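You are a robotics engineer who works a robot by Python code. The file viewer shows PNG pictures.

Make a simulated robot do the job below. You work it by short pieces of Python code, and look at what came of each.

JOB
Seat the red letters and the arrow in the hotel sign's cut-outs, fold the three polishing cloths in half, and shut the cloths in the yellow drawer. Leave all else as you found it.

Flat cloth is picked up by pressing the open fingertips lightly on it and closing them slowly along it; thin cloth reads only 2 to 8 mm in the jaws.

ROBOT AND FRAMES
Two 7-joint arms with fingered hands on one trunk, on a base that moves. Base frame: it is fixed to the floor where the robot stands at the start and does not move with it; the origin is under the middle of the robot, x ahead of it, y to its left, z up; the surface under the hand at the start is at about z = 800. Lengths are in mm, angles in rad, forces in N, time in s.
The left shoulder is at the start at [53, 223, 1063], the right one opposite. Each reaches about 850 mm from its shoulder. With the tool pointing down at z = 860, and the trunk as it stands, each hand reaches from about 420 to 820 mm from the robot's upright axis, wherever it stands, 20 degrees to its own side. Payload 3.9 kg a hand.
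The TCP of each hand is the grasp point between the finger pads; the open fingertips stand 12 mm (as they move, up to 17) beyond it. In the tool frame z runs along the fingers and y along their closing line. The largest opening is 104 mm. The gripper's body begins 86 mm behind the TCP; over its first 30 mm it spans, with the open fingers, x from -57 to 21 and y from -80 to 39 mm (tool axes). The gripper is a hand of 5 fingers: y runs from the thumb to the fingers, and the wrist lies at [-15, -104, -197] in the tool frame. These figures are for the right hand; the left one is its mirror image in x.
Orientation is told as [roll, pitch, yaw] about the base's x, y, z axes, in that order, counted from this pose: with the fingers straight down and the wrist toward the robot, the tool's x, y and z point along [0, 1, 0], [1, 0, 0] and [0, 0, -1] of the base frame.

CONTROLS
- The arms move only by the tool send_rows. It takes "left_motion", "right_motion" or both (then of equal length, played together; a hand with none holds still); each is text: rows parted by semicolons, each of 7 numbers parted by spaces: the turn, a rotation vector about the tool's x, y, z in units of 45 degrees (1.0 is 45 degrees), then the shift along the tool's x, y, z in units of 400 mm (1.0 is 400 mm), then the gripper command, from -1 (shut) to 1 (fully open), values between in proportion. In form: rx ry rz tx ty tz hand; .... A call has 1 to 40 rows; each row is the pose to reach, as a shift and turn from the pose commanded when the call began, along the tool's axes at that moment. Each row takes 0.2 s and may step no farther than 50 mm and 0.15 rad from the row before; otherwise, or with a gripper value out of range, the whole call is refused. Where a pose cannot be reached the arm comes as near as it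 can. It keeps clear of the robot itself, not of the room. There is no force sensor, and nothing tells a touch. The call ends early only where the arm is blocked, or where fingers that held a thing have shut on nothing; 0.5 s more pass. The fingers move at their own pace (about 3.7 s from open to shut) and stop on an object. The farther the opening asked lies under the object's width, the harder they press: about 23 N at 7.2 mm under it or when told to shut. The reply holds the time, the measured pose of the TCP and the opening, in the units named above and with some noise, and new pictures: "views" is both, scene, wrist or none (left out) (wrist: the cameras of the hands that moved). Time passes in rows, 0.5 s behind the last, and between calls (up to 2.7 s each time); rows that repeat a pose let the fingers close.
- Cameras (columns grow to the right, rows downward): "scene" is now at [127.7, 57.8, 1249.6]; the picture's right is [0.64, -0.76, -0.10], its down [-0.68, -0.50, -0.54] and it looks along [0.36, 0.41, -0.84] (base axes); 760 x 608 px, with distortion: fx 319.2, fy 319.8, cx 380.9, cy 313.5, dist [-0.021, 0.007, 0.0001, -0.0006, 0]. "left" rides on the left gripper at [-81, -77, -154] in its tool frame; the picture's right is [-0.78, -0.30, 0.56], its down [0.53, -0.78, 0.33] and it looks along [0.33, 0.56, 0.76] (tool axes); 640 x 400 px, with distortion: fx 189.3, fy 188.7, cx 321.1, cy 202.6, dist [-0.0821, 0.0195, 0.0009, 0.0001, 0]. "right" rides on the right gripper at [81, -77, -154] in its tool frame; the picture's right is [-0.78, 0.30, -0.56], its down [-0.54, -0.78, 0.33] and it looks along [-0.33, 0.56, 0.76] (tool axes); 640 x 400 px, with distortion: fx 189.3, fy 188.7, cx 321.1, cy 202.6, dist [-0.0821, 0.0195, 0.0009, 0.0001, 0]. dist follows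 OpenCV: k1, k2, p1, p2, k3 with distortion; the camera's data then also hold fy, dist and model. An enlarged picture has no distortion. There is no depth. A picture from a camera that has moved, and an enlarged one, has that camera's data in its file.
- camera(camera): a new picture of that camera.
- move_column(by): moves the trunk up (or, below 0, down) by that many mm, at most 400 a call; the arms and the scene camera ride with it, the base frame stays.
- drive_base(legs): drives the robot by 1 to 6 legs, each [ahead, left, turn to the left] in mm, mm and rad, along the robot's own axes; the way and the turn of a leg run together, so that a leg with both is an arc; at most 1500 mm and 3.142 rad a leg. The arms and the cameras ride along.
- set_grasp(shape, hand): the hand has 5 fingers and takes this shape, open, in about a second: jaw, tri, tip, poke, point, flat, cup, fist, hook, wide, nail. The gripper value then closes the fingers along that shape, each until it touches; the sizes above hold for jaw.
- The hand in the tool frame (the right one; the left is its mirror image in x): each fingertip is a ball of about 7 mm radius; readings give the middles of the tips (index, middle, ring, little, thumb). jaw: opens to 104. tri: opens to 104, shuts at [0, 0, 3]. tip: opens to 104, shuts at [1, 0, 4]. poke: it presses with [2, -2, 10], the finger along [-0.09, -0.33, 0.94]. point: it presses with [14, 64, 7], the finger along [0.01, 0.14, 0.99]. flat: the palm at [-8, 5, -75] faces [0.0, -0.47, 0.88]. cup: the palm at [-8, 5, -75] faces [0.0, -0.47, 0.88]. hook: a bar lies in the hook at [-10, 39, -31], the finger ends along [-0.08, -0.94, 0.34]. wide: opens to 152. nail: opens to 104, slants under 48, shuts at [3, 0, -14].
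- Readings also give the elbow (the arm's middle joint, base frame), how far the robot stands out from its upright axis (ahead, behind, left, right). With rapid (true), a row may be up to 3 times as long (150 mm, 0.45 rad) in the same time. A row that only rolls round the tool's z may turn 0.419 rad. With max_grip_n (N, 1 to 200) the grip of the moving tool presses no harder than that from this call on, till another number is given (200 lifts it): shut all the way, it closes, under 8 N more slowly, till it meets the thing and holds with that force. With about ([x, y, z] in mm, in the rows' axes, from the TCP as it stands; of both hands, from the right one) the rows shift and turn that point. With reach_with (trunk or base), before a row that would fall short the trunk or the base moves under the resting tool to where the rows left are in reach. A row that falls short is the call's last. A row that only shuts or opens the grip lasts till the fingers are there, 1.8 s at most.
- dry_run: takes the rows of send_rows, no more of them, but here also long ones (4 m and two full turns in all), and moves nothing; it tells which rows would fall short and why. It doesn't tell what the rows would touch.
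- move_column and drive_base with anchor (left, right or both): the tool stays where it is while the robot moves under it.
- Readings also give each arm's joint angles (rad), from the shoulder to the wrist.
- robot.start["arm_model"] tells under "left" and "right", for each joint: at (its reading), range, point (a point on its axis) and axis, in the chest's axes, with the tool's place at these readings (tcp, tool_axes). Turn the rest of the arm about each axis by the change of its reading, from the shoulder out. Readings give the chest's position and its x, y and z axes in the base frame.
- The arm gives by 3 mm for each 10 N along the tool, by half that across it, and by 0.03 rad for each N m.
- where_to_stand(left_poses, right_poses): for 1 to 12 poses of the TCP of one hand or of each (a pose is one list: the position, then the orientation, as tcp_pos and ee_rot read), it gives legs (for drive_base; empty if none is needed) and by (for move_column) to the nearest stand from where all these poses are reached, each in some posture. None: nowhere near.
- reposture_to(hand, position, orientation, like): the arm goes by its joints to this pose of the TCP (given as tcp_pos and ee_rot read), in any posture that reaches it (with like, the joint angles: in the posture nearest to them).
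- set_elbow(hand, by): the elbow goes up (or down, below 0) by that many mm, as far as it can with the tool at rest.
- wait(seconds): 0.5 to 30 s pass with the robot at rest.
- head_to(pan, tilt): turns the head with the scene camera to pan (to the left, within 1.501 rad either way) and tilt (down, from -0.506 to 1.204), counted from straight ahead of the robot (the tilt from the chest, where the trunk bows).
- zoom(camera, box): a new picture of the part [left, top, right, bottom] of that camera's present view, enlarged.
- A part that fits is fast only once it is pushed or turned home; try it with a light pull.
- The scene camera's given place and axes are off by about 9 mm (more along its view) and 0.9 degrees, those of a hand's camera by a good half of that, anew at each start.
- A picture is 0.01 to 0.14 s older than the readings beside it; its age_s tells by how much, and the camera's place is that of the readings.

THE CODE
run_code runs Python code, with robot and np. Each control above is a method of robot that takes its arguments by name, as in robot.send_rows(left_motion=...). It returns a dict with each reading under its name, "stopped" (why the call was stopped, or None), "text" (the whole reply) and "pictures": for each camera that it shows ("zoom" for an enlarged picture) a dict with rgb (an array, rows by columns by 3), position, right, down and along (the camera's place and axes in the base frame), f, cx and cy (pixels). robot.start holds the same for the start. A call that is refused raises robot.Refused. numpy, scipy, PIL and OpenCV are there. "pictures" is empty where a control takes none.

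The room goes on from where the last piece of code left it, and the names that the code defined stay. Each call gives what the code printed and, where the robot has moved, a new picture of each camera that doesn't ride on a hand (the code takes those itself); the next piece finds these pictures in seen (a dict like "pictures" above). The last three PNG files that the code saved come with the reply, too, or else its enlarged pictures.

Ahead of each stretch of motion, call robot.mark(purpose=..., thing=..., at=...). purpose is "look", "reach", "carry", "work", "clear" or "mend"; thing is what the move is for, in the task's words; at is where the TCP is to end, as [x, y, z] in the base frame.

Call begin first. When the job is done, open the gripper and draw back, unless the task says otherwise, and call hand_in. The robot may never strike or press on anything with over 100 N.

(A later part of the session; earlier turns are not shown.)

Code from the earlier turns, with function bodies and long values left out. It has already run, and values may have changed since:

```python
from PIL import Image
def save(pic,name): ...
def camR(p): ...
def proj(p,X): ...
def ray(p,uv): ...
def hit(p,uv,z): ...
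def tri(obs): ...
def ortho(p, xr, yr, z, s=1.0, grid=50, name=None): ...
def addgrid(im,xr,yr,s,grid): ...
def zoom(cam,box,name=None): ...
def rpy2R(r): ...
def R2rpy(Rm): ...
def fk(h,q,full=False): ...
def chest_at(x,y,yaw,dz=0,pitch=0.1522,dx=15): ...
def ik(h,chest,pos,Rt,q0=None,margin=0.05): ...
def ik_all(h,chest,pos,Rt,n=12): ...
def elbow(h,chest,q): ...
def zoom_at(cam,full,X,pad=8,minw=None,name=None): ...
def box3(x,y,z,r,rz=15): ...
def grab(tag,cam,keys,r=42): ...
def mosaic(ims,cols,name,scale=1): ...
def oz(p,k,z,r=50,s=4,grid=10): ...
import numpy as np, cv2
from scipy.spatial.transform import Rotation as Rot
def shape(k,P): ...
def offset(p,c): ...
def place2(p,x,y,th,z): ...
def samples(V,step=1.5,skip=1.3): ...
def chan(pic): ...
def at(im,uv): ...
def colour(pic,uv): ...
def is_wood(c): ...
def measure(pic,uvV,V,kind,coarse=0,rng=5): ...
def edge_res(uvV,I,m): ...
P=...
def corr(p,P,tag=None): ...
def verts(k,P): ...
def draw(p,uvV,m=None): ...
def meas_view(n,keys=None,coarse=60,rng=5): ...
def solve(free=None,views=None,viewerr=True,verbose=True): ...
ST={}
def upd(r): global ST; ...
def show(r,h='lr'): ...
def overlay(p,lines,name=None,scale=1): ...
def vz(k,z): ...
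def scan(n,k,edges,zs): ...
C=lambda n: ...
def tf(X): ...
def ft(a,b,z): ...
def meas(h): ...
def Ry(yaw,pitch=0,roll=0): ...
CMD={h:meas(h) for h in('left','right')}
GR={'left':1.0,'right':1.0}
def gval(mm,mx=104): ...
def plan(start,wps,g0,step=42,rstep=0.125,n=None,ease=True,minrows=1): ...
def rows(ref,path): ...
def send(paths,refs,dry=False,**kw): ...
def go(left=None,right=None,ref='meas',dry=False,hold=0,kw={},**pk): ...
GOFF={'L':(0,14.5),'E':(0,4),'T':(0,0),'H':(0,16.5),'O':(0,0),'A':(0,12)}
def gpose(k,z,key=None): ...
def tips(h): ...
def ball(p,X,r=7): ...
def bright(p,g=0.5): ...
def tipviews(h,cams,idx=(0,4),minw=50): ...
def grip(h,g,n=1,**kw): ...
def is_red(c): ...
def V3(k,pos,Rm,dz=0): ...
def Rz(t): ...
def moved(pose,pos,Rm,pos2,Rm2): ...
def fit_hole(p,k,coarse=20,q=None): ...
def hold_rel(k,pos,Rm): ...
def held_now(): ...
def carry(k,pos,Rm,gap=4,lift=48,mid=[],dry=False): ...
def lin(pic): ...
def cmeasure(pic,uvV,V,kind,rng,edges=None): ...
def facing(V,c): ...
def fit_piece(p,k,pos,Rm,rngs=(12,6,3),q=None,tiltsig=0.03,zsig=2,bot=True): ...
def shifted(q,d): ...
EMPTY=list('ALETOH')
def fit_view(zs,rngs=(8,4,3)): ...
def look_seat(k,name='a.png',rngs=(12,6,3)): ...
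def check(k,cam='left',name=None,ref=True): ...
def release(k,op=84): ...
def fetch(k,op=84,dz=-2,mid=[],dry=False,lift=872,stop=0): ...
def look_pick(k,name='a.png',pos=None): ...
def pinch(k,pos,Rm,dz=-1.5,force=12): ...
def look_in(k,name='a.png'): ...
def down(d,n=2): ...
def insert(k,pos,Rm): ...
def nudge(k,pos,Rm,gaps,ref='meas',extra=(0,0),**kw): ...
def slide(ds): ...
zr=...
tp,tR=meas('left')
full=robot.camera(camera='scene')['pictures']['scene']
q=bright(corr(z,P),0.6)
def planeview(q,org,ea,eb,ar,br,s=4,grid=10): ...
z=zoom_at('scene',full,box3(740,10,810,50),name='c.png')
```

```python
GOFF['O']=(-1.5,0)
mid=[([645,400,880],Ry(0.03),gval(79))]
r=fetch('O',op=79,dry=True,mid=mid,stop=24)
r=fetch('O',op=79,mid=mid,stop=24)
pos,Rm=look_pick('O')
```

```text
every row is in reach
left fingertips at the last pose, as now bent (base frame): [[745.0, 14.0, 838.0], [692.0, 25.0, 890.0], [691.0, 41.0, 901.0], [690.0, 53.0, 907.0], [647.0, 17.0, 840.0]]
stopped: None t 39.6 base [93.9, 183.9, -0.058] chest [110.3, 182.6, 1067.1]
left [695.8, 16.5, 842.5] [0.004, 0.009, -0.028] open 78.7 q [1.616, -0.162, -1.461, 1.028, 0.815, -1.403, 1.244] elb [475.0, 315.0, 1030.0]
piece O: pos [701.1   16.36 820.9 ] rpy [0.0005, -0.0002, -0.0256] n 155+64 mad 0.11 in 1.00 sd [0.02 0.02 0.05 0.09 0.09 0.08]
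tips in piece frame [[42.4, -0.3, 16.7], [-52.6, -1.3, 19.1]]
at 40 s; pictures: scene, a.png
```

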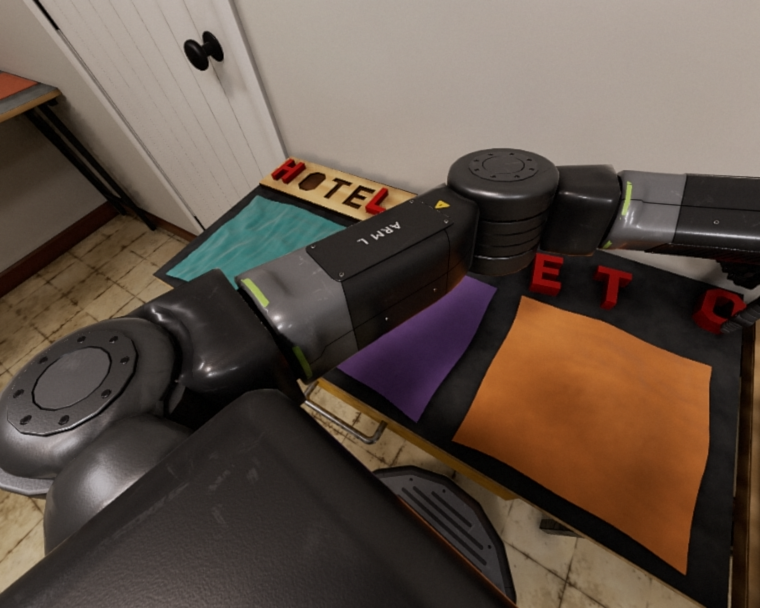

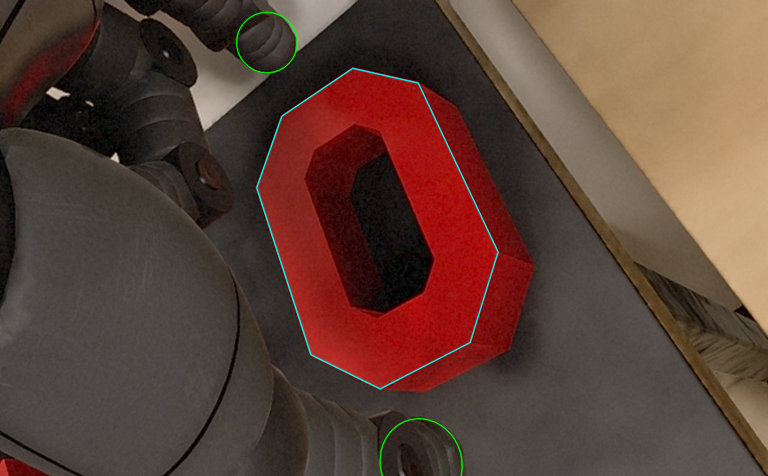

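```python
print(ST['left_fingertips'])
tp,tR=meas('left'); ims=[]
for cam in('right','left'):
    full=robot.camera(camera=cam)['pictures'][cam]
    z=zoom_at(cam,full,[tp+tR@np.array([0,y,zz]) for y in(20,90) for zz in(-90,20)],pad=6); q=bright(corr(z,P),0.8)
    wall=[np.array([ft(761,b,zz) for b,zz in((-70,800),(-10,800),(-10,920),(-70,920))]),(0,255,0)]
    ims.append(overlay(q,[wall],scale=1.3))
mosaic(ims,1,'a.png')
```

```text
[[-0.2, 47.7, 4.5], [8.3, -3.5, -47.5], [25.1, -6.9, -55.0], [36.2, -8.8, -60.7], [-1.4, -47.3, 2.9]]
at 40 s; pictures: a.png
```

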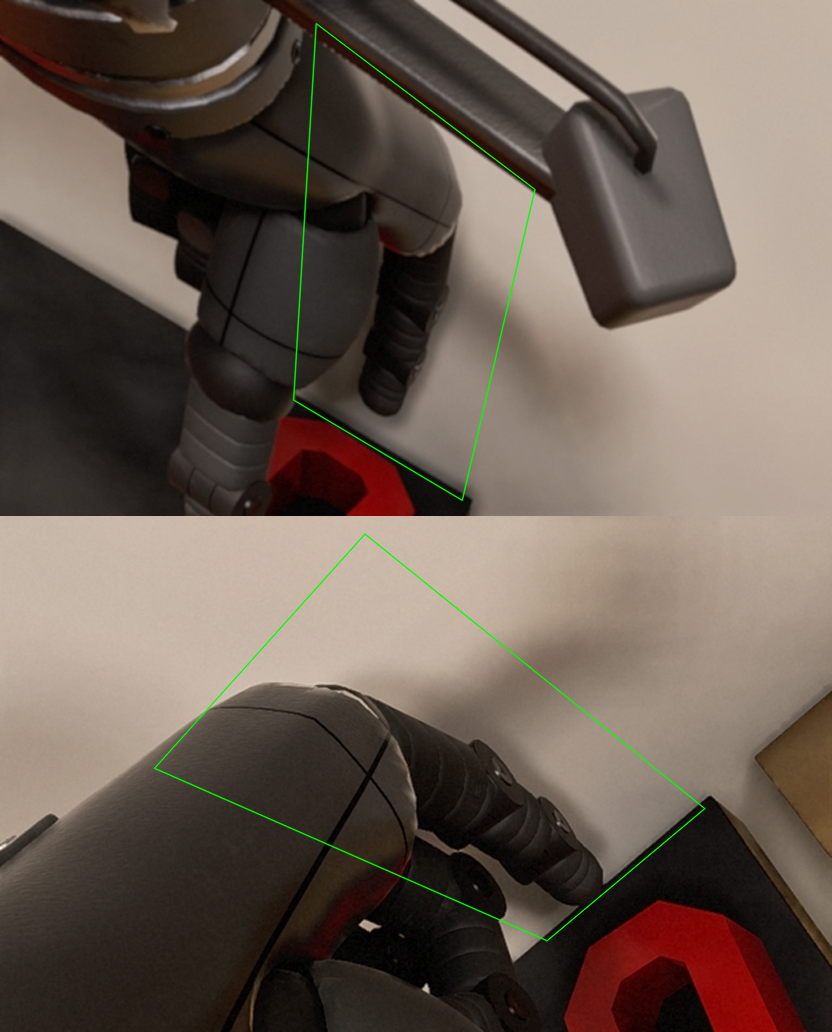

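```python
CMD['left']=(meas('left')[0],rpy2R([0.002,0.005,-0.030]))
_go=go
def go(left=None,right=None,ref='cmd',**k): return _go(left,right,ref=ref,**k)
def nudge(k,pos,Rm,gaps,contact=False,rot=True,extra=(0,0),**kw):
    key='s'+k; tp=np.array([P[key+'_x']+extra[0],P[key+'_y']+extra[1],P['zs']+20]); path=[]
    base=meas('left') if contact else CMD['left']
    for g in gaps:
        T=moved(base,pos,Rm,tp+[0,0,g],Rz(P[key+'_t'])); path.append((T[0],T[1],GR['left']))
    r=send({'left':path},{'left':CMD['left']},**kw); print('tips',r['left_fingertips'][0],r['left_fingertips'][4]); return r
def pinch(k,pos,Rm,dz=-1.5,force=12,via=None):
    tp,tR=meas('left'); want=pos+Rm@np.array([GOFF[k][0],GOFF[k][1],dz]); d=want-tp; print('fix',d.round(1)); c,cR=CMD['left']
    path=[(c+d+[0,0,v],cR,GR['left']) for v in (via or [])]
    path+=[(c+d,cR,GR['left']),(c+d,cR,-1)] if np.abs(d).max()>1.5 else [(c,cR,-1)]
    return send({'left':path},{'left':(c,cR)},max_grip_n=force)
GOFF['O']=(-1.0,0)
r=pinch('O',pos,Rm,via=[18,8])
pos,Rm=look_pick('O')
```

```text
fix [  4.3  -0.1 -23.1]
stopped: None t 42.1 base [93.9, 183.9, -0.058] chest [110.4, 182.6, 1067.1]
left [699.9, 15.6, 819.4] [0.004, 0.01, -0.028] open 63.0 q [1.578, -0.173, -1.477, 0.993, 0.787, -1.361, 1.243] elb [472.0, 312.0, 1017.0]
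piece O: pos [703.19  19.81 810.43] rpy [0.0328, -0.1258, -0.0739] n 121+10 mad 0.41 in 0.65 sd [0.06 0.06 0.14 0.24 0.2  0.16]
tips in piece frame [[34.1, -2.4, 0.5], [-43.5, -5.1, 12.6]]
at 42 s; pictures: scene, a.png
```

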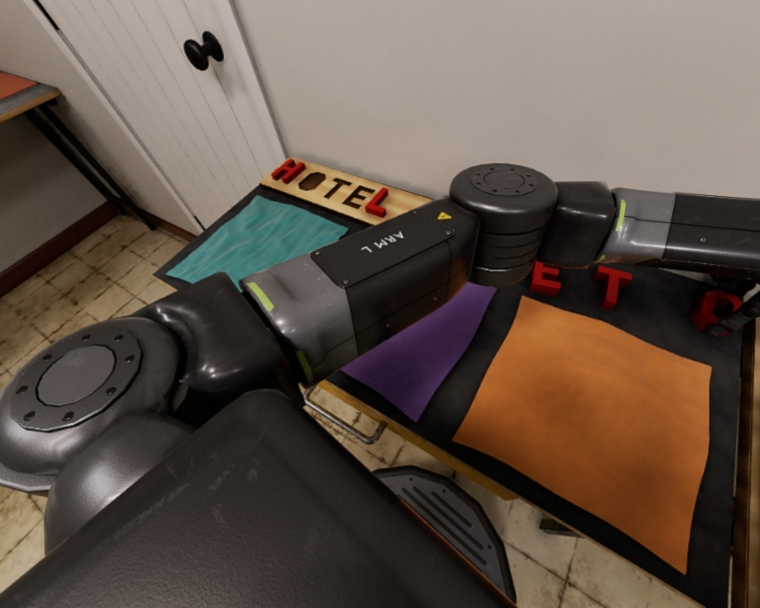

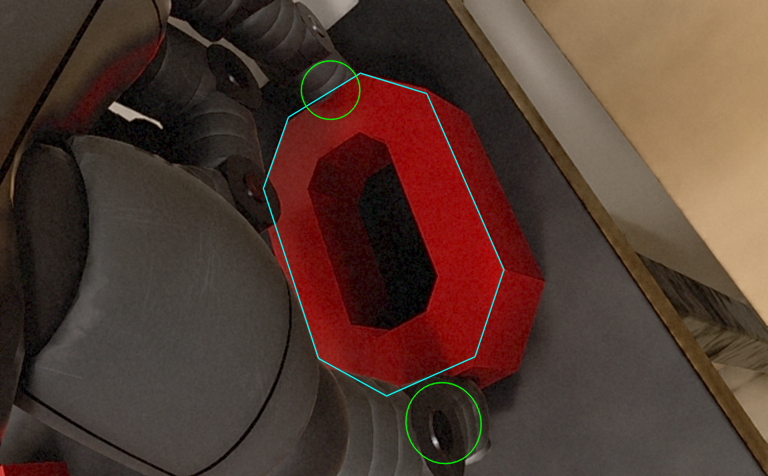

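```python
def coarse_xy(z,q,k,pos,Rm,r=5):
    im=cv2.GaussianBlur(z['rgb'].astype(np.float32),(0,0),1.2); red=np.clip((im[...,0]-3.0*im[...,1])/(im[...,0]+15),0,1)*np.sqrt(im[...,0]/255)
    S=shape(k,P); I,T=samples(S); Si=offset(S,-0.7); So=offset(S,0.7); nx=(I+1)%len(S)
    A=Si[I]+(Si[nx]-Si[I])*T[:,None]; B=So[I]+(So[nx]-So[I])*T[:,None]; best=(-1e9,)
    for dt in np.arange(-0.06,0.061,0.02):
        Rn=Rz(dt)@Rm; A3=np.c_[A,np.zeros(len(A))]@Rn.T; B3=np.c_[B,np.zeros(len(B))]@Rn.T
        D=np.array([[a,b,0] for a in np.arange(-r,r+.01,.5) for b in np.arange(-r,r+.01,.5)])
        sc=(at(red,proj(q,pos+D[:,None]+A3))-at(red,proj(q,pos+D[:,None]+B3))).sum(1)
        if sc.max()>best[0]: best=(sc.max(),pos+D[sc.argmax()],Rn)
    return best[1],best[2]
_fit_piece=fit_piece
def fit_piece(p,k,pos,Rm,rngs=None,q=None,**kw):
    q=q or corr(p,P); pos,Rm=coarse_xy(p,q,k,np.array(pos,float),Rm)
    return _fit_piece(p,k,pos,Rm,(7,5,3,3),q=q,**kw)
pos,Rm=look_pick('O')
```

```text
piece O: pos [698.03  16.03 820.84] rpy [0.0007, 0.0005, -0.0289] n 102+54 mad 0.14 in 0.93 sd [0.03 0.02 0.07 0.09 0.13 0.09]
tips in piece frame [[38.6, -0.0, -5.7], [-39.8, 0.4, -3.5]]
at 42 s; pictures: a.png
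```

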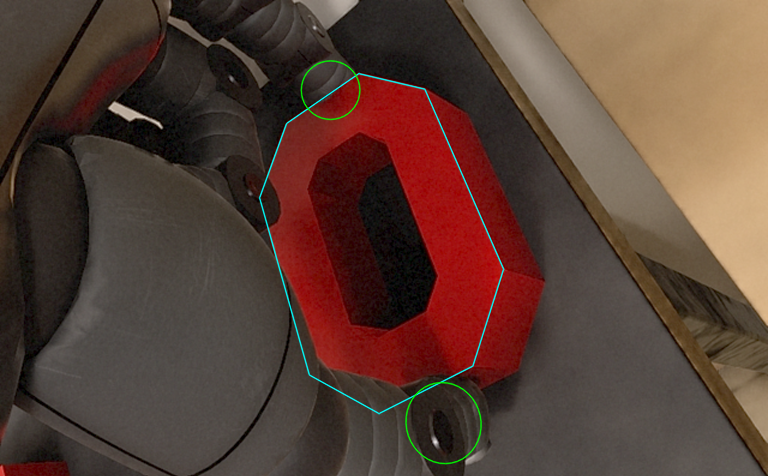

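```python
r=carry('O',pos,Rm,gap=3.5,lift=56,mid=[([645,400,880],Ry(0.03),-1)])
print(r['left_fingertips'][0],r['left_fingertips'][4])
pos,Rm=look_seat('O')
```

```text
stopped: None t 48.1 base [93.9, 183.9, -0.058] chest [108.9, 186.1, 1068.1]
left [623.5, 781.6, 838.1] [0.009, 0.01, 0.078] open 63.0 q [1.4, 1.492, -1.297, 1.312, 1.587, -0.883, -0.061] elb [223.0, 728.0, 1054.0]
[0.3, 36.8, 3.9] [-0.1, -40.6, 3.3]
hole O: 58/58; hole E: 255/255; hole T: 166/184; view err [ 0.27  0.07  0.5   1.75  2.63 -1.19]
piece O: pos [621.54 782.08 840.26] rpy [0.0064, -0.0029, 0.0755] n 108+55 mad 0.19 in 0.87 sd [0.03 0.03 0.07 0.09 0.14 0.09]
bottom minus pocket: mean [-0.38 -0.16  4.28] max xy 0.39 z range 4.07 4.5
at 48 s; pictures: scene, a.png
```

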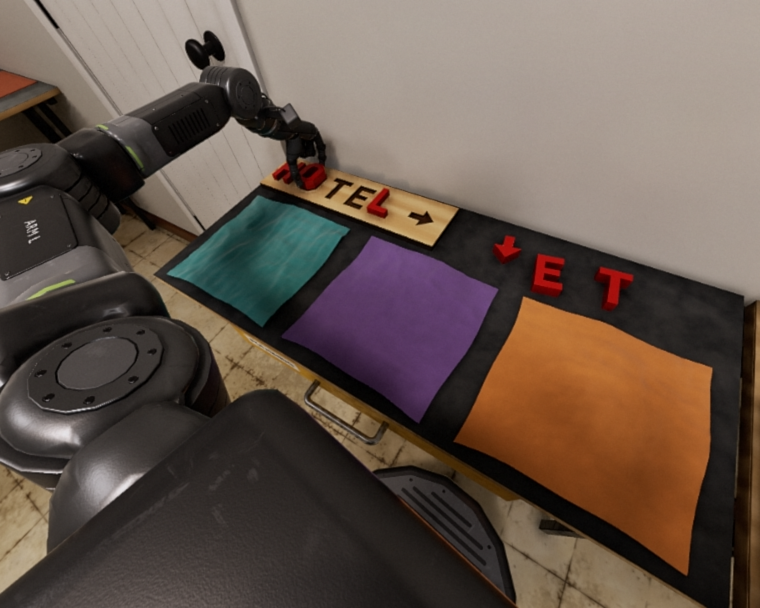

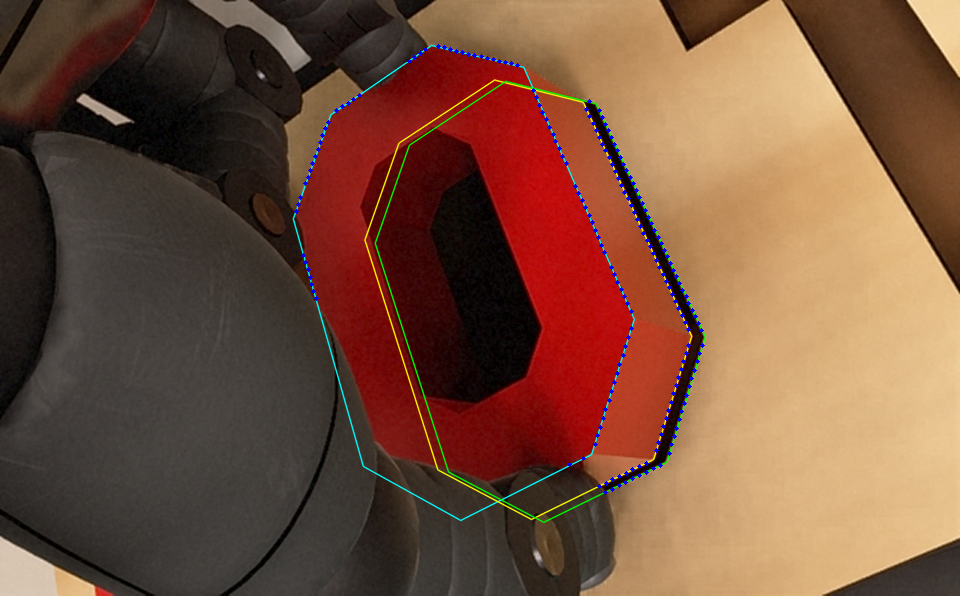

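```python
def offs(k,pos,Rm):
    B=V3(k,pos,Rm,-20); tgt=place2(shape(k,P),P['s'+k+'_x'],P['s'+k+'_y'],P['s'+k+'_t'],P['zs']); return (B-tgt).mean(0)
def insert(k,pos,Rm,depth=6.2):
    robot.mark(purpose='work',thing={'A':'red arrow'}.get(k,'red letter '+k),at=(meas('left')[0]-[0,0,offs(k,pos,Rm)[2]+6]).round().tolist())
    o=offs(k,pos,Rm); zs=[a for a in(2.5,1.0) if a<o[2]-0.3] or [o[2]]
    slide([(-o[0],-o[1],a-o[2]) for a in zs+[-0.7,-2.6]]); pos,Rm,zr=look_in(k)
    if zr.max()<-1.0:
        down(depth+zr.mean()); pos,Rm,zr=look_in(k)
    return pos,Rm,zr
pos,Rm,zr=insert('O',pos,Rm)
```

```text
stopped: None t 49.1 base [93.9, 183.9, -0.058] chest [108.9, 186.2, 1068.1]
left [624.4, 782.1, 831.7] [0.009, 0.01, 0.078] open 63.0 q [1.388, 1.489, -1.302, 1.306, 1.592, -0.866, -0.066] elb [224.0, 728.0, 1052.0]
tips [0.3, 36.8, 3.9] [-0.1, -40.6, 3.3]
hole E: 255/255; hole T: 173/184; view err [ 0.76 -0.2   0.96  3.67  5.06 -1.28]
piece O: pos [622.68 782.74 833.81] rpy [0.0073, -0.0042, 0.0745] n 111+0 mad 0.34 in 0.77 sd [0.08 0.08 0.18 0.21 0.23 0.16]
bottom minus pocket: mean [ 0.78  0.52 -2.17] z range -2.43 -1.9
stopped: None t 49.8 base [93.9, 183.9, -0.058] chest [108.8, 186.1, 1068.1]
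left [623.9, 781.1, 828.2] [0.007, 0.009, 0.078] open 63.0 q [1.379, 1.489, -1.306, 1.309, 1.593, -0.853, -0.063] elb [224.0, 728.0, 1052.0]
hole E: 255/255; hole T: 172/184; view err [ 0.94  0.09  0.92  3.1   5.04 -1.05]
piece O: pos [622.25 782.04 830.17] rpy [-0.0003, -0.0065, 0.0755] n 111+0 mad 0.53 in 0.72 sd [0.09 0.1  0.22 0.26 0.29 0.18]
bottom minus pocket: mean [ 0.41 -0.32 -5.81] z range -6.04 -5.59
at 50 s; pictures: scene, a.png
```

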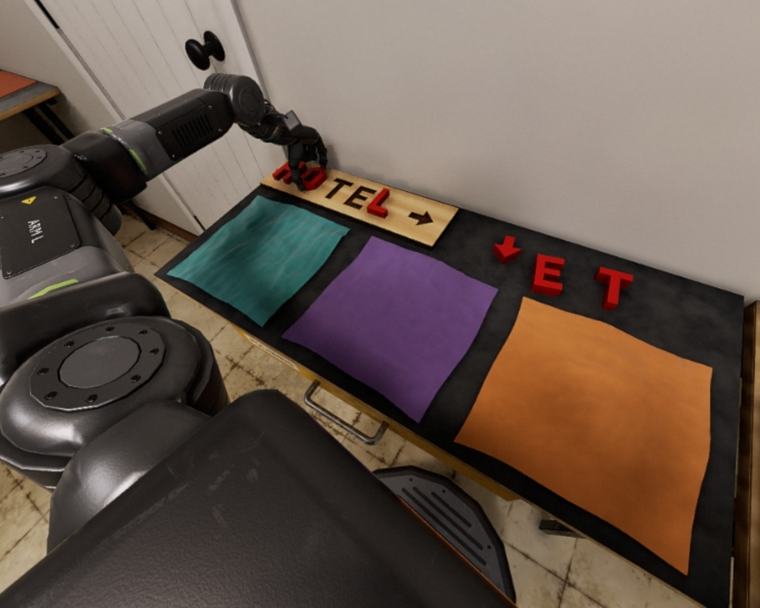

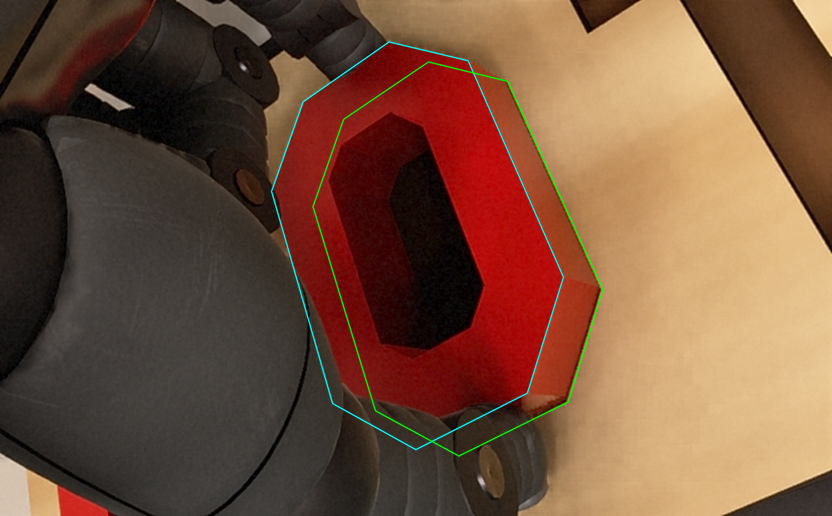

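```python
release('O'); EMPTY.remove('O')
check('O','left')
GOFF['T']=(0.7,0); GOFF['E']=(0.7,6)
r=fetch('T',dz=-1.5)
pos,Rm=look_pick('T')
r=pinch('T',pos,Rm)
pos,Rm=look_pick('T')
```

```text
stopped: None t 51.4 base [93.9, 183.9, -0.058] chest [108.8, 186.1, 1068.1]
left [623.8, 781.3, 827.9] [0.009, 0.01, 0.078] open 84.8 q [1.379, 1.489, -1.306, 1.309, 1.593, -0.853, -0.063] elb [224.0, 728.0, 1052.0]
hole E: 255/255; hole T: 169/184; hole O: 0/0; view err [ 0.86 -0.11  0.95  3.6   5.27 -1.18]
piece O: pos [621.71 781.57 831.17] rpy [-0.0046, 0.004, 0.0807] n 106+0 mad 0.34 in 0.89 sd [0.06 0.07 0.17 0.2  0.26 0.15]
  offset from seated: [-0.26 -0.8   1.19] top z range 0.99 1.38
stopped: None t 56.5 base [93.9, 183.9, -0.058] chest [109.8, 183.4, 1068.1]
left [661.2, 154.4, 819.6] [0.0, 0.003, 0.187] open 84.8 q [1.564, 0.239, -1.506, 1.583, 0.773, -1.599, 1.562] elb [482.0, 446.0, 1013.0]
piece T: pos [660.69 155.42 820.87] rpy [-0.0003, -0.0026, 0.1873] n 155+62 mad 0.16 in 1.00 sd [0.03 0.05 0.08 0.1  0.12 0.08]
tips in piece frame [[49.3, -2.0, -4.6], [-49.8, -2.0, -3.5]]
fix [ 0.2  1.2 -0.2]
stopped: None t 58.3 base [93.9, 183.9, -0.058] chest [109.8, 183.4, 1068.2]
left [661.2, 154.4, 819.7] [0.0, 0.003, 0.187] open 65.2 q [1.564, 0.239, -1.506, 1.583, 0.773, -1.599, 1.562] elb [482.0, 446.0, 1013.0]
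piece T: pos [660.2  155.35 820.79] rpy [0.001, 0.0026, 0.1865] n 149+61 mad 0.14 in 0.94 sd [0.07 0.07 0.12 0.1  0.17 0.08]
tips in piece frame [[37.8, -0.6, -4.7], [-38.7, -1.3, -4.5]]
at 58 s; pictures: scene, a.png
```

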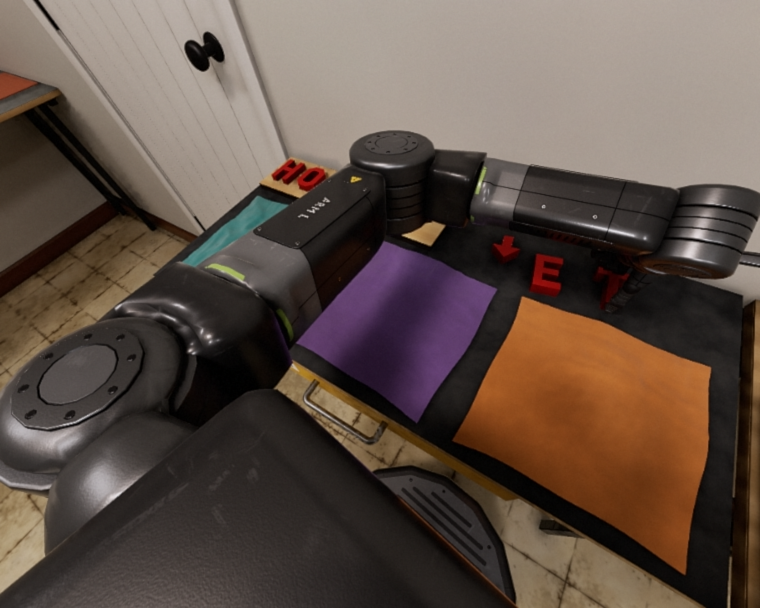

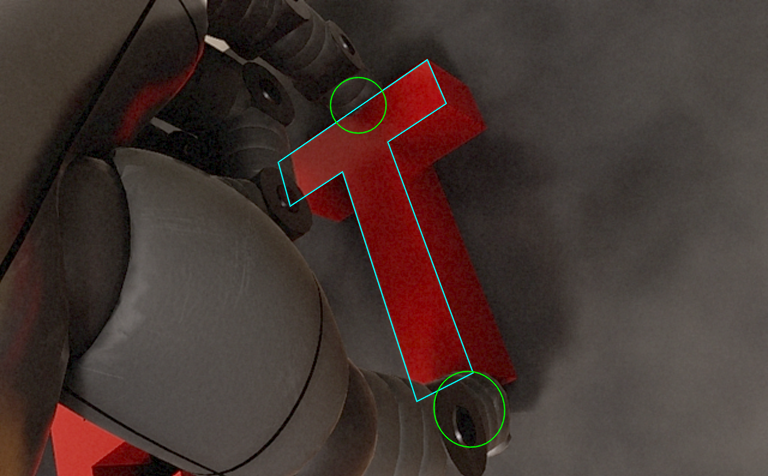

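```python
_E=EMPTY; EMPTY=[]; check('O','scene','b.png'); check('H','scene'); EMPTY=_E
r=carry('T',pos,Rm,gap=3.0,lift=54)
print(r['left_fingertips'][0],r['left_fingertips'][4])
pos,Rm=look_seat('T')
```

```text
hole O: 11/16; view err [-0.13  0.01 -0.11 -0.24  6.13  3.57]
piece O: pos [615.95 781.31 828.53] rpy [-0.0011, 0.0072, 0.0833] n 156+0 mad 0.10 in 1.00 sd [0.37 0.51 0.39 0.1  0.09 0.21]
  offset from seated: [-6.02 -1.06 -1.45] top z range -1.7 -1.19
hole H: 69/69; view err [ 0.13  0.12  0.1   0.55  0.69 -0.63]
piece H: pos [616.39 852.07 829.84] rpy [0.0011, -0.0005, 0.0688] n 262+0 mad 0.09 in 1.00 sd [0.42 0.65 0.44 0.08 0.09 0.12]
  offset from seated: [-0.45  0.84 -0.14] top z range -0.18 -0.1
stopped: None t 63.1 base [93.9, 183.9, -0.058] chest [108.5, 186.0, 1068.9]
left [628.6, 713.9, 838.0] [0.002, -0.005, 0.075] open 62.2 q [1.405, 1.503, -1.318, 1.541, 1.415, -0.869, 0.222] elb [220.0, 729.0, 1055.0]
[0.5, 37.0, 3.6] [-0.8, -39.9, 2.8]
hole T: 62/69; hole E: 255/255; view err [ 0.3  -1.2  -0.08  8.71  1.01  0.63]
piece T: pos [627.26 714.02 840.32] rpy [0.0039, -0.0042, 0.0782] n 159+72 mad 0.22 in 0.89 sd [0.05 0.04 0.08 0.08 0.18 0.09]
bottom minus pocket: mean [ 0.19 -1.43  4.38] max xy 1.56 z range 4.17 4.57
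at 63 s; pictures: scene, b.png, a.png
```

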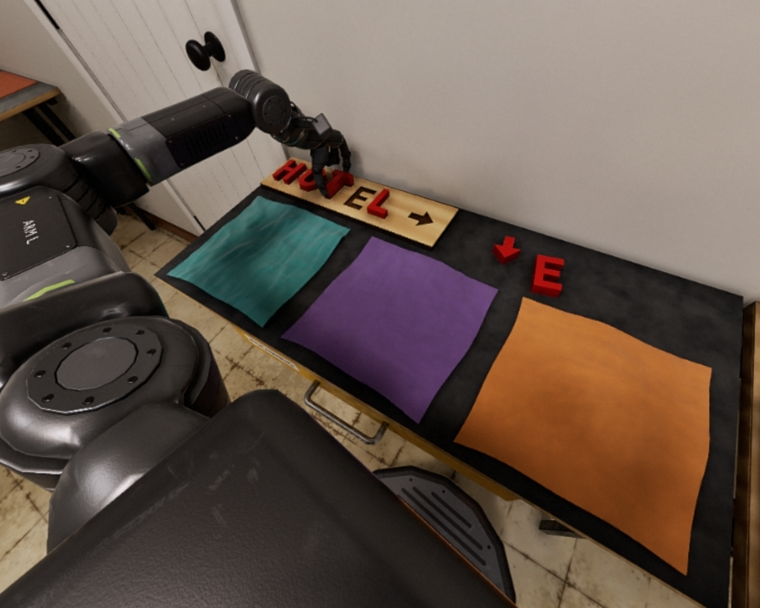

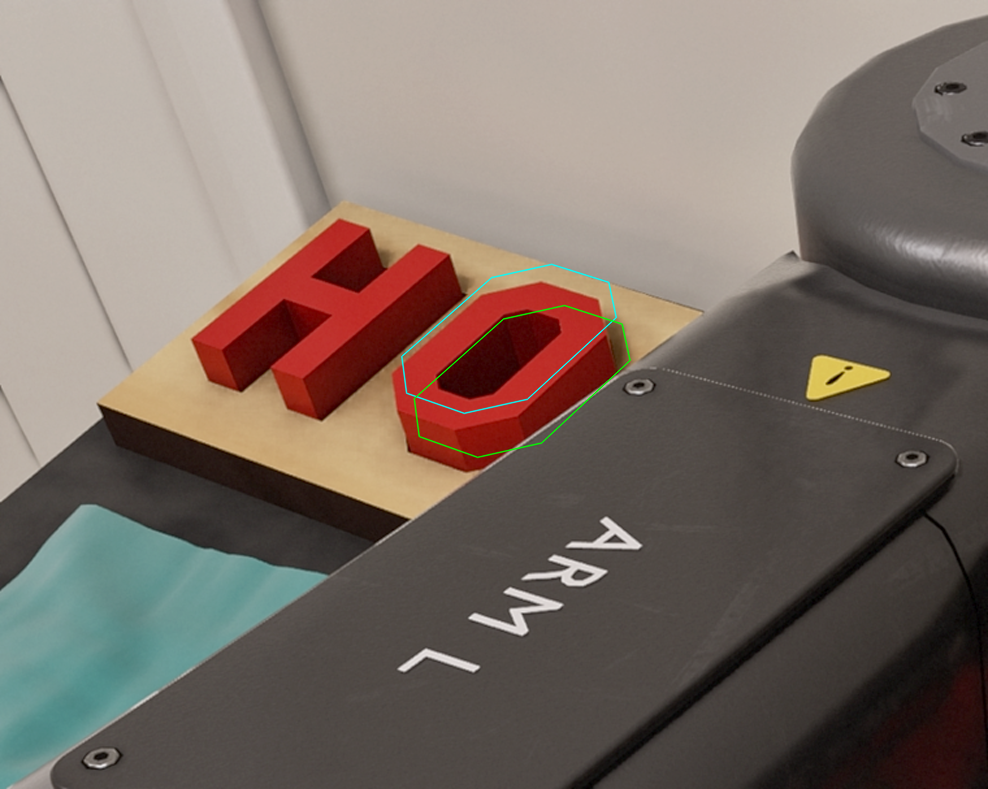

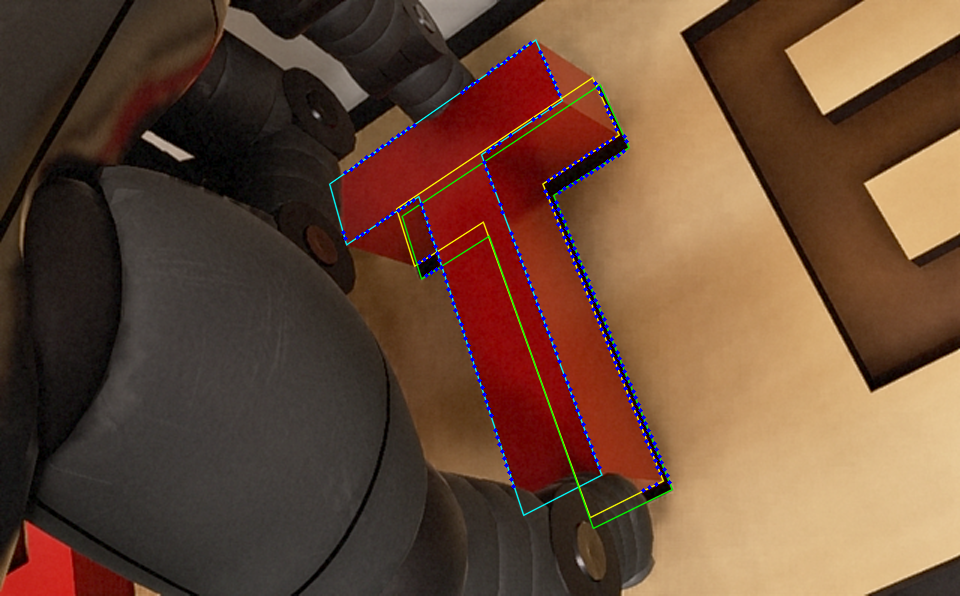

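```python
_E=EMPTY; EMPTY=[]; pos,Rm=look_seat('T'); EMPTY=_E
```

```text
hole T: 53/54; view err [ 0.3   0.63 -0.01 -0.09 -0.11 -0.66]
piece T: pos [627.56 714.39 839.92] rpy [-0.0041, -0.001, 0.0785] n 161+73 mad 0.18 in 0.91 sd [0.05 0.04 0.08 0.08 0.16 0.08]
bottom minus pocket: mean [ 0.44 -1.22  3.95] max xy 1.37 z range 3.86 4.07
at 63 s; pictures: a.png
```

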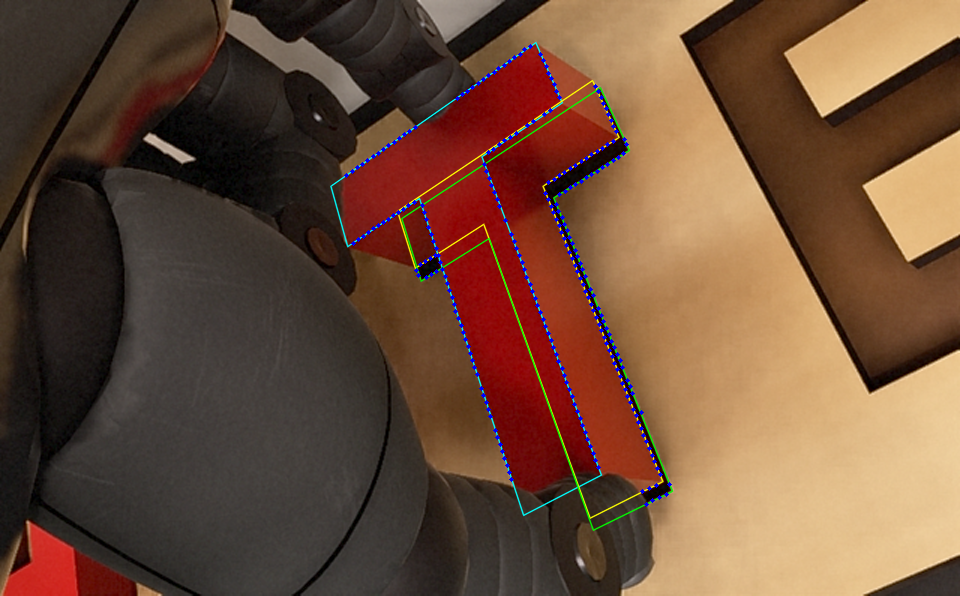

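```python
pos=pos+np.array([0.1,0.1,-0.2])
pos,Rm,zr=insert('T',pos,Rm)
```

```text
stopped: None t 64.3 base [93.9, 183.9, -0.058] chest [108.6, 186.0, 1068.9]
left [627.3, 714.5, 831.9] [0.002, -0.004, 0.075] open 61.9 q [1.393, 1.504, -1.323, 1.543, 1.415, -0.85, 0.222] elb [219.0, 729.0, 1055.0]
tips [0.5, 37.0, 3.6] [0.4, -39.5, 3.1]
hole E: 255/255; view err [ 0.24  0.27 -0.04 -0.23 -0.04  0.6 ]
piece T: pos [626.01 714.8  833.79] rpy [-0.0021, -0.0016, 0.0787] n 156+0 mad 0.24 in 0.90 sd [0.12 0.1  0.17 0.2  0.28 0.14]
bottom minus pocket: mean [-1.1  -0.76 -2.17] z range -2.26 -2.08
stopped: None t 64.9 base [93.9, 183.9, -0.058] chest [108.5, 186.0, 1068.9]
left [627.7, 714.1, 828.2] [0.002, -0.005, 0.075] open 61.9 q [1.386, 1.503, -1.326, 1.541, 1.412, -0.84, 0.227] elb [220.0, 729.0, 1054.0]
hole E: 255/255; view err [ 0.14  0.21 -0.07 -0.39  0.15  0.39]
piece T: pos [626.55 714.56 830.07] rpy [0.0065, -0.0003, 0.0783] n 159+0 mad 0.30 in 0.89 sd [0.13 0.1  0.19 0.22 0.29 0.14]
bottom minus pocket: mean [-0.6  -0.84 -5.91] z range -6.06 -5.74
at 65 s; pictures: scene, a.png
```

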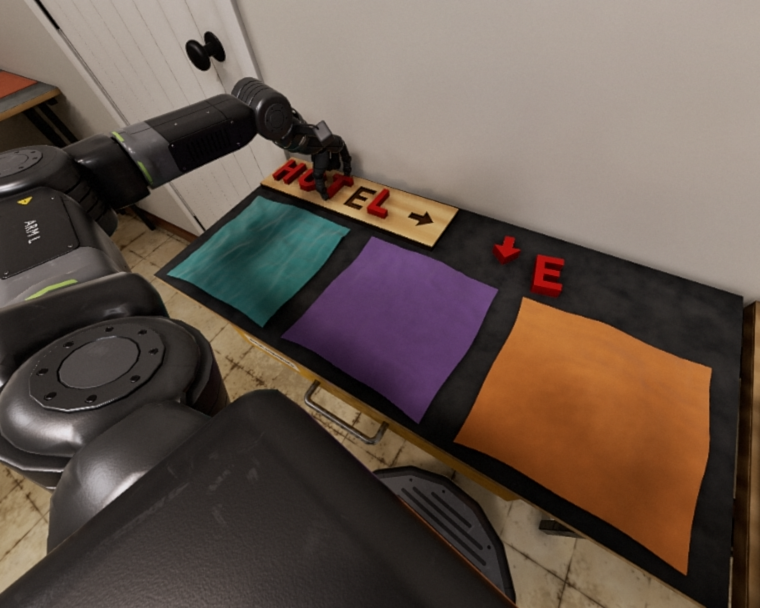

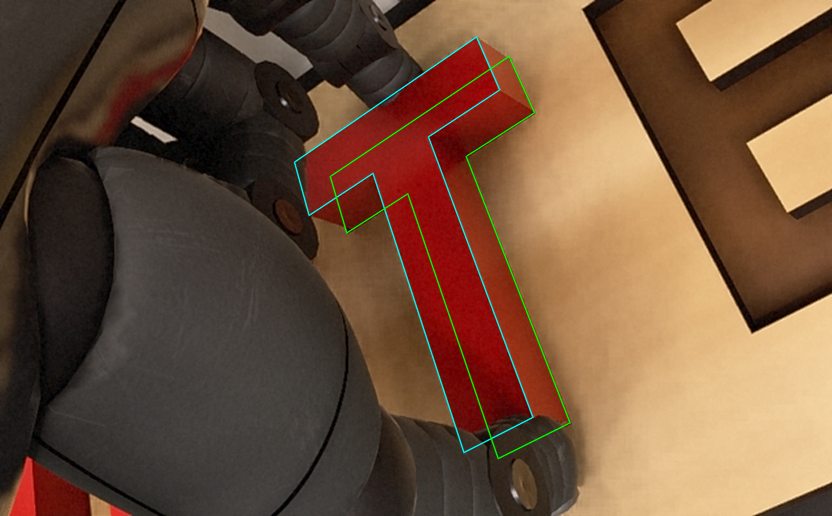

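```python
release('T'); EMPTY.remove('T')
r=fetch('E',op=82,dz=-1.5)
pos,Rm=look_pick('E','b.png')
r=pinch('E',pos,Rm)
pos,Rm=look_pick('E','b.png')
if 58<ST['left_opening']<68 and abs(pos[2]-P['zt'])<1:
    r=carry('E',pos,Rm,gap=3.0,lift=54); print(r['left_fingertips'][0],r['left_fingertips'][4])
    pos,Rm=look_seat('E')
```

```text
stopped: None t 66.5 base [93.9, 183.9, -0.058] chest [108.5, 185.9, 1068.9]
left [627.8, 714.5, 828.2] [0.002, -0.005, 0.075] open 83.7 q [1.386, 1.501, -1.326, 1.539, 1.414, -0.84, 0.223] elb [220.0, 728.0, 1054.0]
stopped: None t 70.6 base [93.9, 183.9, -0.058] chest [109.7, 184.0, 1068.0]
left [636.9, 255.0, 820.2] [0.002, -0.002, 0.288] open 82.9 q [1.538, 0.518, -1.489, 1.864, 0.768, -1.667, 1.635] elb [458.0, 535.0, 1010.0]
piece E: pos [637.48 249.66 820.9 ] rpy [-0.0012, -0.0022, 0.2885] n 240+63 mad 0.15 in 0.98 sd [0.01 0.03 0.04 0.1  0.07 0.05]
tips in piece frame [[49.9, 5.4, -5.0], [-47.9, 4.3, -3.6]]
fix [-0.4  0.6 -0.8]
stopped: None t 72.2 base [93.9, 183.9, -0.058] chest [109.7, 184.0, 1068.0]
left [636.8, 254.9, 820.1] [0.002, -0.002, 0.288] open 63.3 q [1.538, 0.518, -1.487, 1.864, 0.768, -1.667, 1.635] elb [458.0, 534.0, 1010.0]
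piece E: pos [638.9  249.9  821.01] rpy [-0.0008, -0.0056, 0.2943] n 224+51 mad 0.12 in 0.97 sd [0.02 0.03 0.05 0.1  0.07 0.05]
tips in piece frame [[38.4, 5.2, -5.9], [-38.6, 5.2, -4.1]]
stopped: None t 76.1 base [93.9, 183.9, -0.058] chest [109.1, 185.8, 1067.8]
left [631.2, 656.0, 838.5] [0.005, 0.0, 0.073] open 62.2 q [1.436, 1.471, -1.337, 1.698, 1.267, -0.927, 0.449] elb [230.0, 726.0, 1052.0]
[-1.4, 39.4, 3.5] [-0.6, -38.4, 3.2]
hole E: 34/34; hole A: 135/135; view err [0.28 0.06 0.18 0.69 0.75 0.46]
piece E: pos [632.24 650.33 839.9 ] rpy [-0.0056, 0.0037, 0.0764] n 223+71 mad 0.18 in 0.96 sd [0.02 0.02 0.04 0.1  0.06 0.05]
bottom minus pocket: mean [ 0.43 -1.32  3.94] max xy 1.32 z range 3.68 4.16
at 76 s; pictures: scene, b.png, a.png
```

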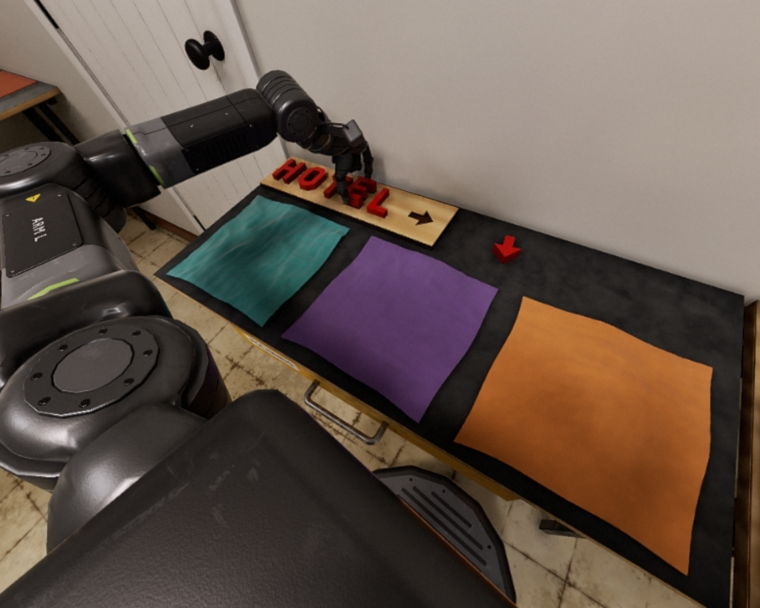

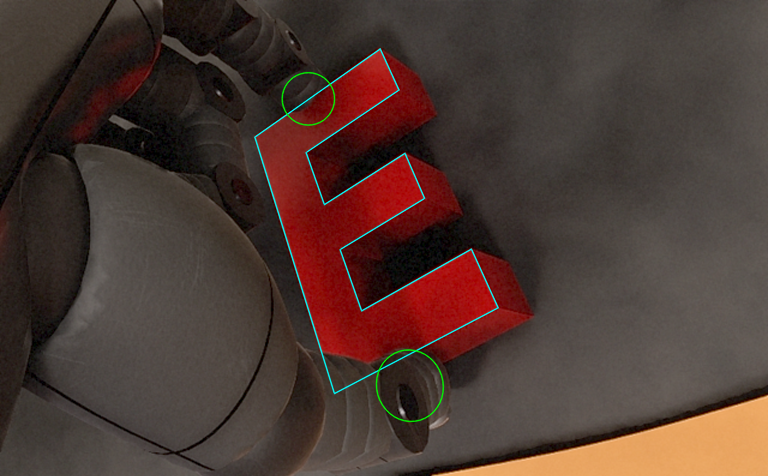

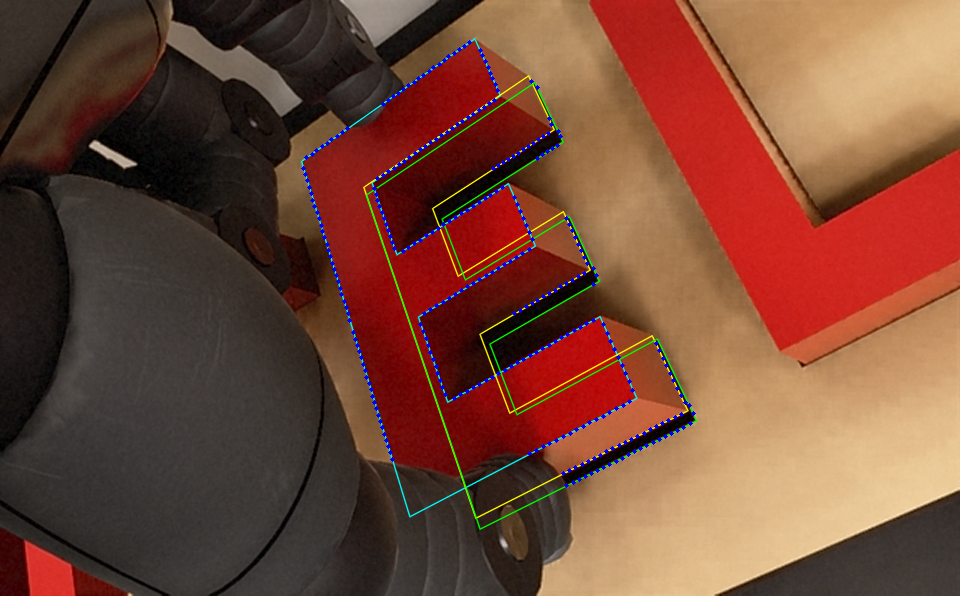

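```python
pos,Rm,zr=insert('E',pos,Rm)
```

```text
stopped: None t 77.2 base [93.9, 183.9, -0.058] chest [109.1, 185.8, 1067.8]
left [630.7, 657.2, 832.3] [0.005, 0.0, 0.073] open 62.2 q [1.424, 1.471, -1.344, 1.695, 1.264, -0.908, 0.45] elb [230.0, 727.0, 1051.0]
tips [-1.4, 39.4, 3.5] [-0.6, -38.4, 3.2]
hole A: 135/135; view err [ 0.34  0.26 -0.1  -0.2   0.98  0.1 ]
piece E: pos [631.83 651.61 833.48] rpy [-0.0056, 0.0052, 0.0782] n 223+0 mad 0.21 in 0.97 sd [0.04 0.05 0.09 0.14 0.12 0.06]
bottom minus pocket: mean [ 0.01 -0.05 -2.48] z range -2.79 -2.2
stopped: None t 77.8 base [93.9, 183.9, -0.058] chest [109.0, 185.8, 1067.8]
left [630.8, 657.2, 828.8] [0.005, 0.0, 0.073] open 62.2 q [1.417, 1.471, -1.346, 1.693, 1.258, -0.897, 0.452] elb [230.0, 726.0, 1051.0]
hole A: 135/135; view err [ 0.4   0.17  0.06 -0.22  0.95  0.07]
piece E: pos [631.84 651.5  830.04] rpy [-0.0014, 0.0024, 0.0781] n 224+0 mad 0.20 in 0.96 sd [0.04 0.05 0.1  0.14 0.12 0.06]
bottom minus pocket: mean [ 0.06 -0.06 -5.94] z range -6.05 -5.83
at 78 s; pictures: scene, a.png
```

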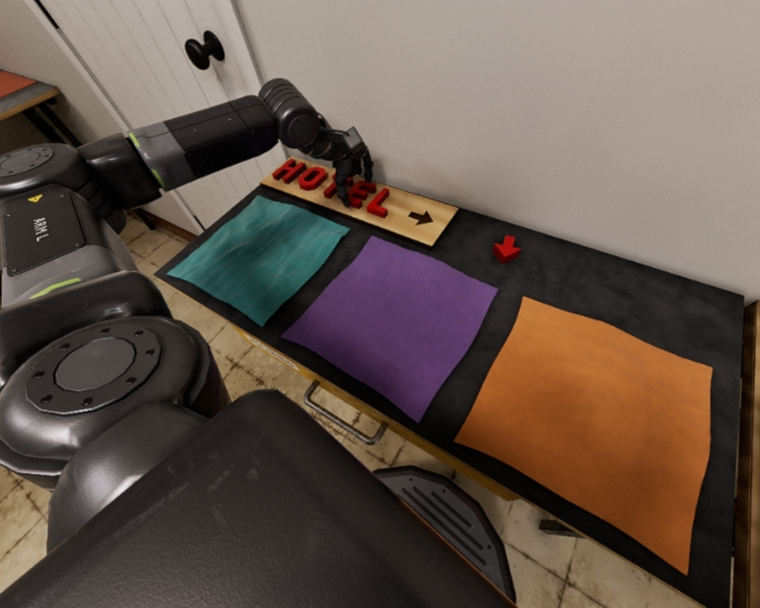

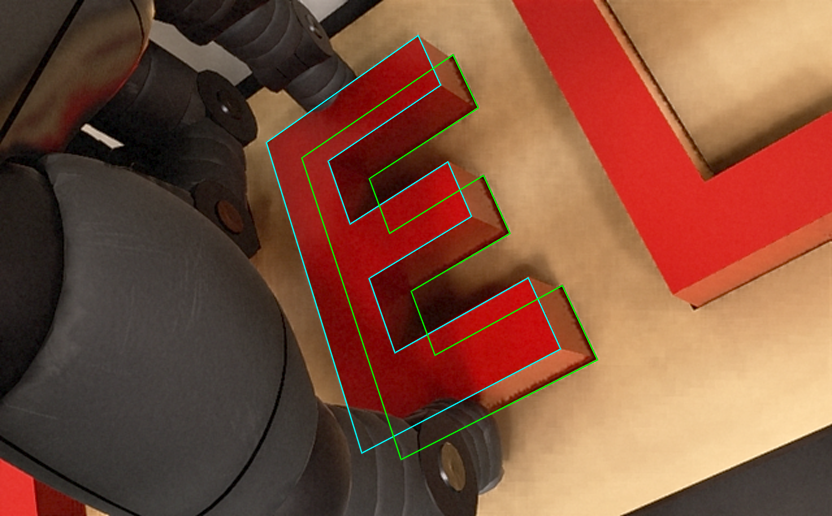

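```python
GOFF['A']=(0.5,14)
lean=Rot.from_euler('y',0.18).as_matrix()
p,t=gpose('A',P['zt']-1.5); RA=Ry(t)@lean; p0,R0_=CMD['left']
Ri=lambda f:Rot.from_rotvec(f*Rot.from_matrix(RA@R0_.T).as_rotvec()).as_matrix()@R0_
W=[(p0+[0,0,28],R0_,gval(84)),(p0+[-10,-45,48],Ri(.13),gval(60)),([625,470,880],Ri(.6),gval(32)),(p+[-12,25,48],Ri(.97),gval(32)),(p+[0,0,24],RA,gval(32))]
go(W,dry=True)
release('E'); EMPTY.remove('E')
robot.mark(purpose='reach',thing='red arrow',at=p.round().tolist())
r=go(W,step=38)
pos,Rm=look_pick('A')
```

```text
every row is in reach
left fingertips at the last pose, as now bent (base frame): [[677.0, 295.0, 840.0], [665.0, 334.0, 903.0], [678.0, 341.0, 912.0], [689.0, 344.0, 919.0], [657.0, 369.0, 841.0]]
stopped: None t 79.4 base [93.9, 183.9, -0.058] chest [109.0, 185.8, 1067.8]
left [630.7, 657.2, 828.9] [0.005, 0.0, 0.073] open 83.2 q [1.417, 1.471, -1.346, 1.693, 1.26, -0.899, 0.452] elb [230.0, 726.0, 1051.0]
stopped: None t 83.7 base [93.9, 183.9, -0.058] chest [109.4, 184.7, 1068.8]
left [667.3, 333.3, 843.9] [0.18, 0.004, -1.318] open 31.4 q [1.515, 0.871, -1.342, 1.632, 1.648, -1.014, -0.634] elb [395.1, 631.0, 1021.0]
piece A: pos [652.78 332.36 820.34] rpy [0.0007, 0.0023, -1.3142] n 127+39 mad 0.11 in 0.99 sd [0.04 0.02 0.07 0.12 0.1  0.06]
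tips in piece frame [[25.2, 14.9, 19.1], [-20.4, 15.0, 20.6]]
at 84 s; pictures: scene, a.png
```

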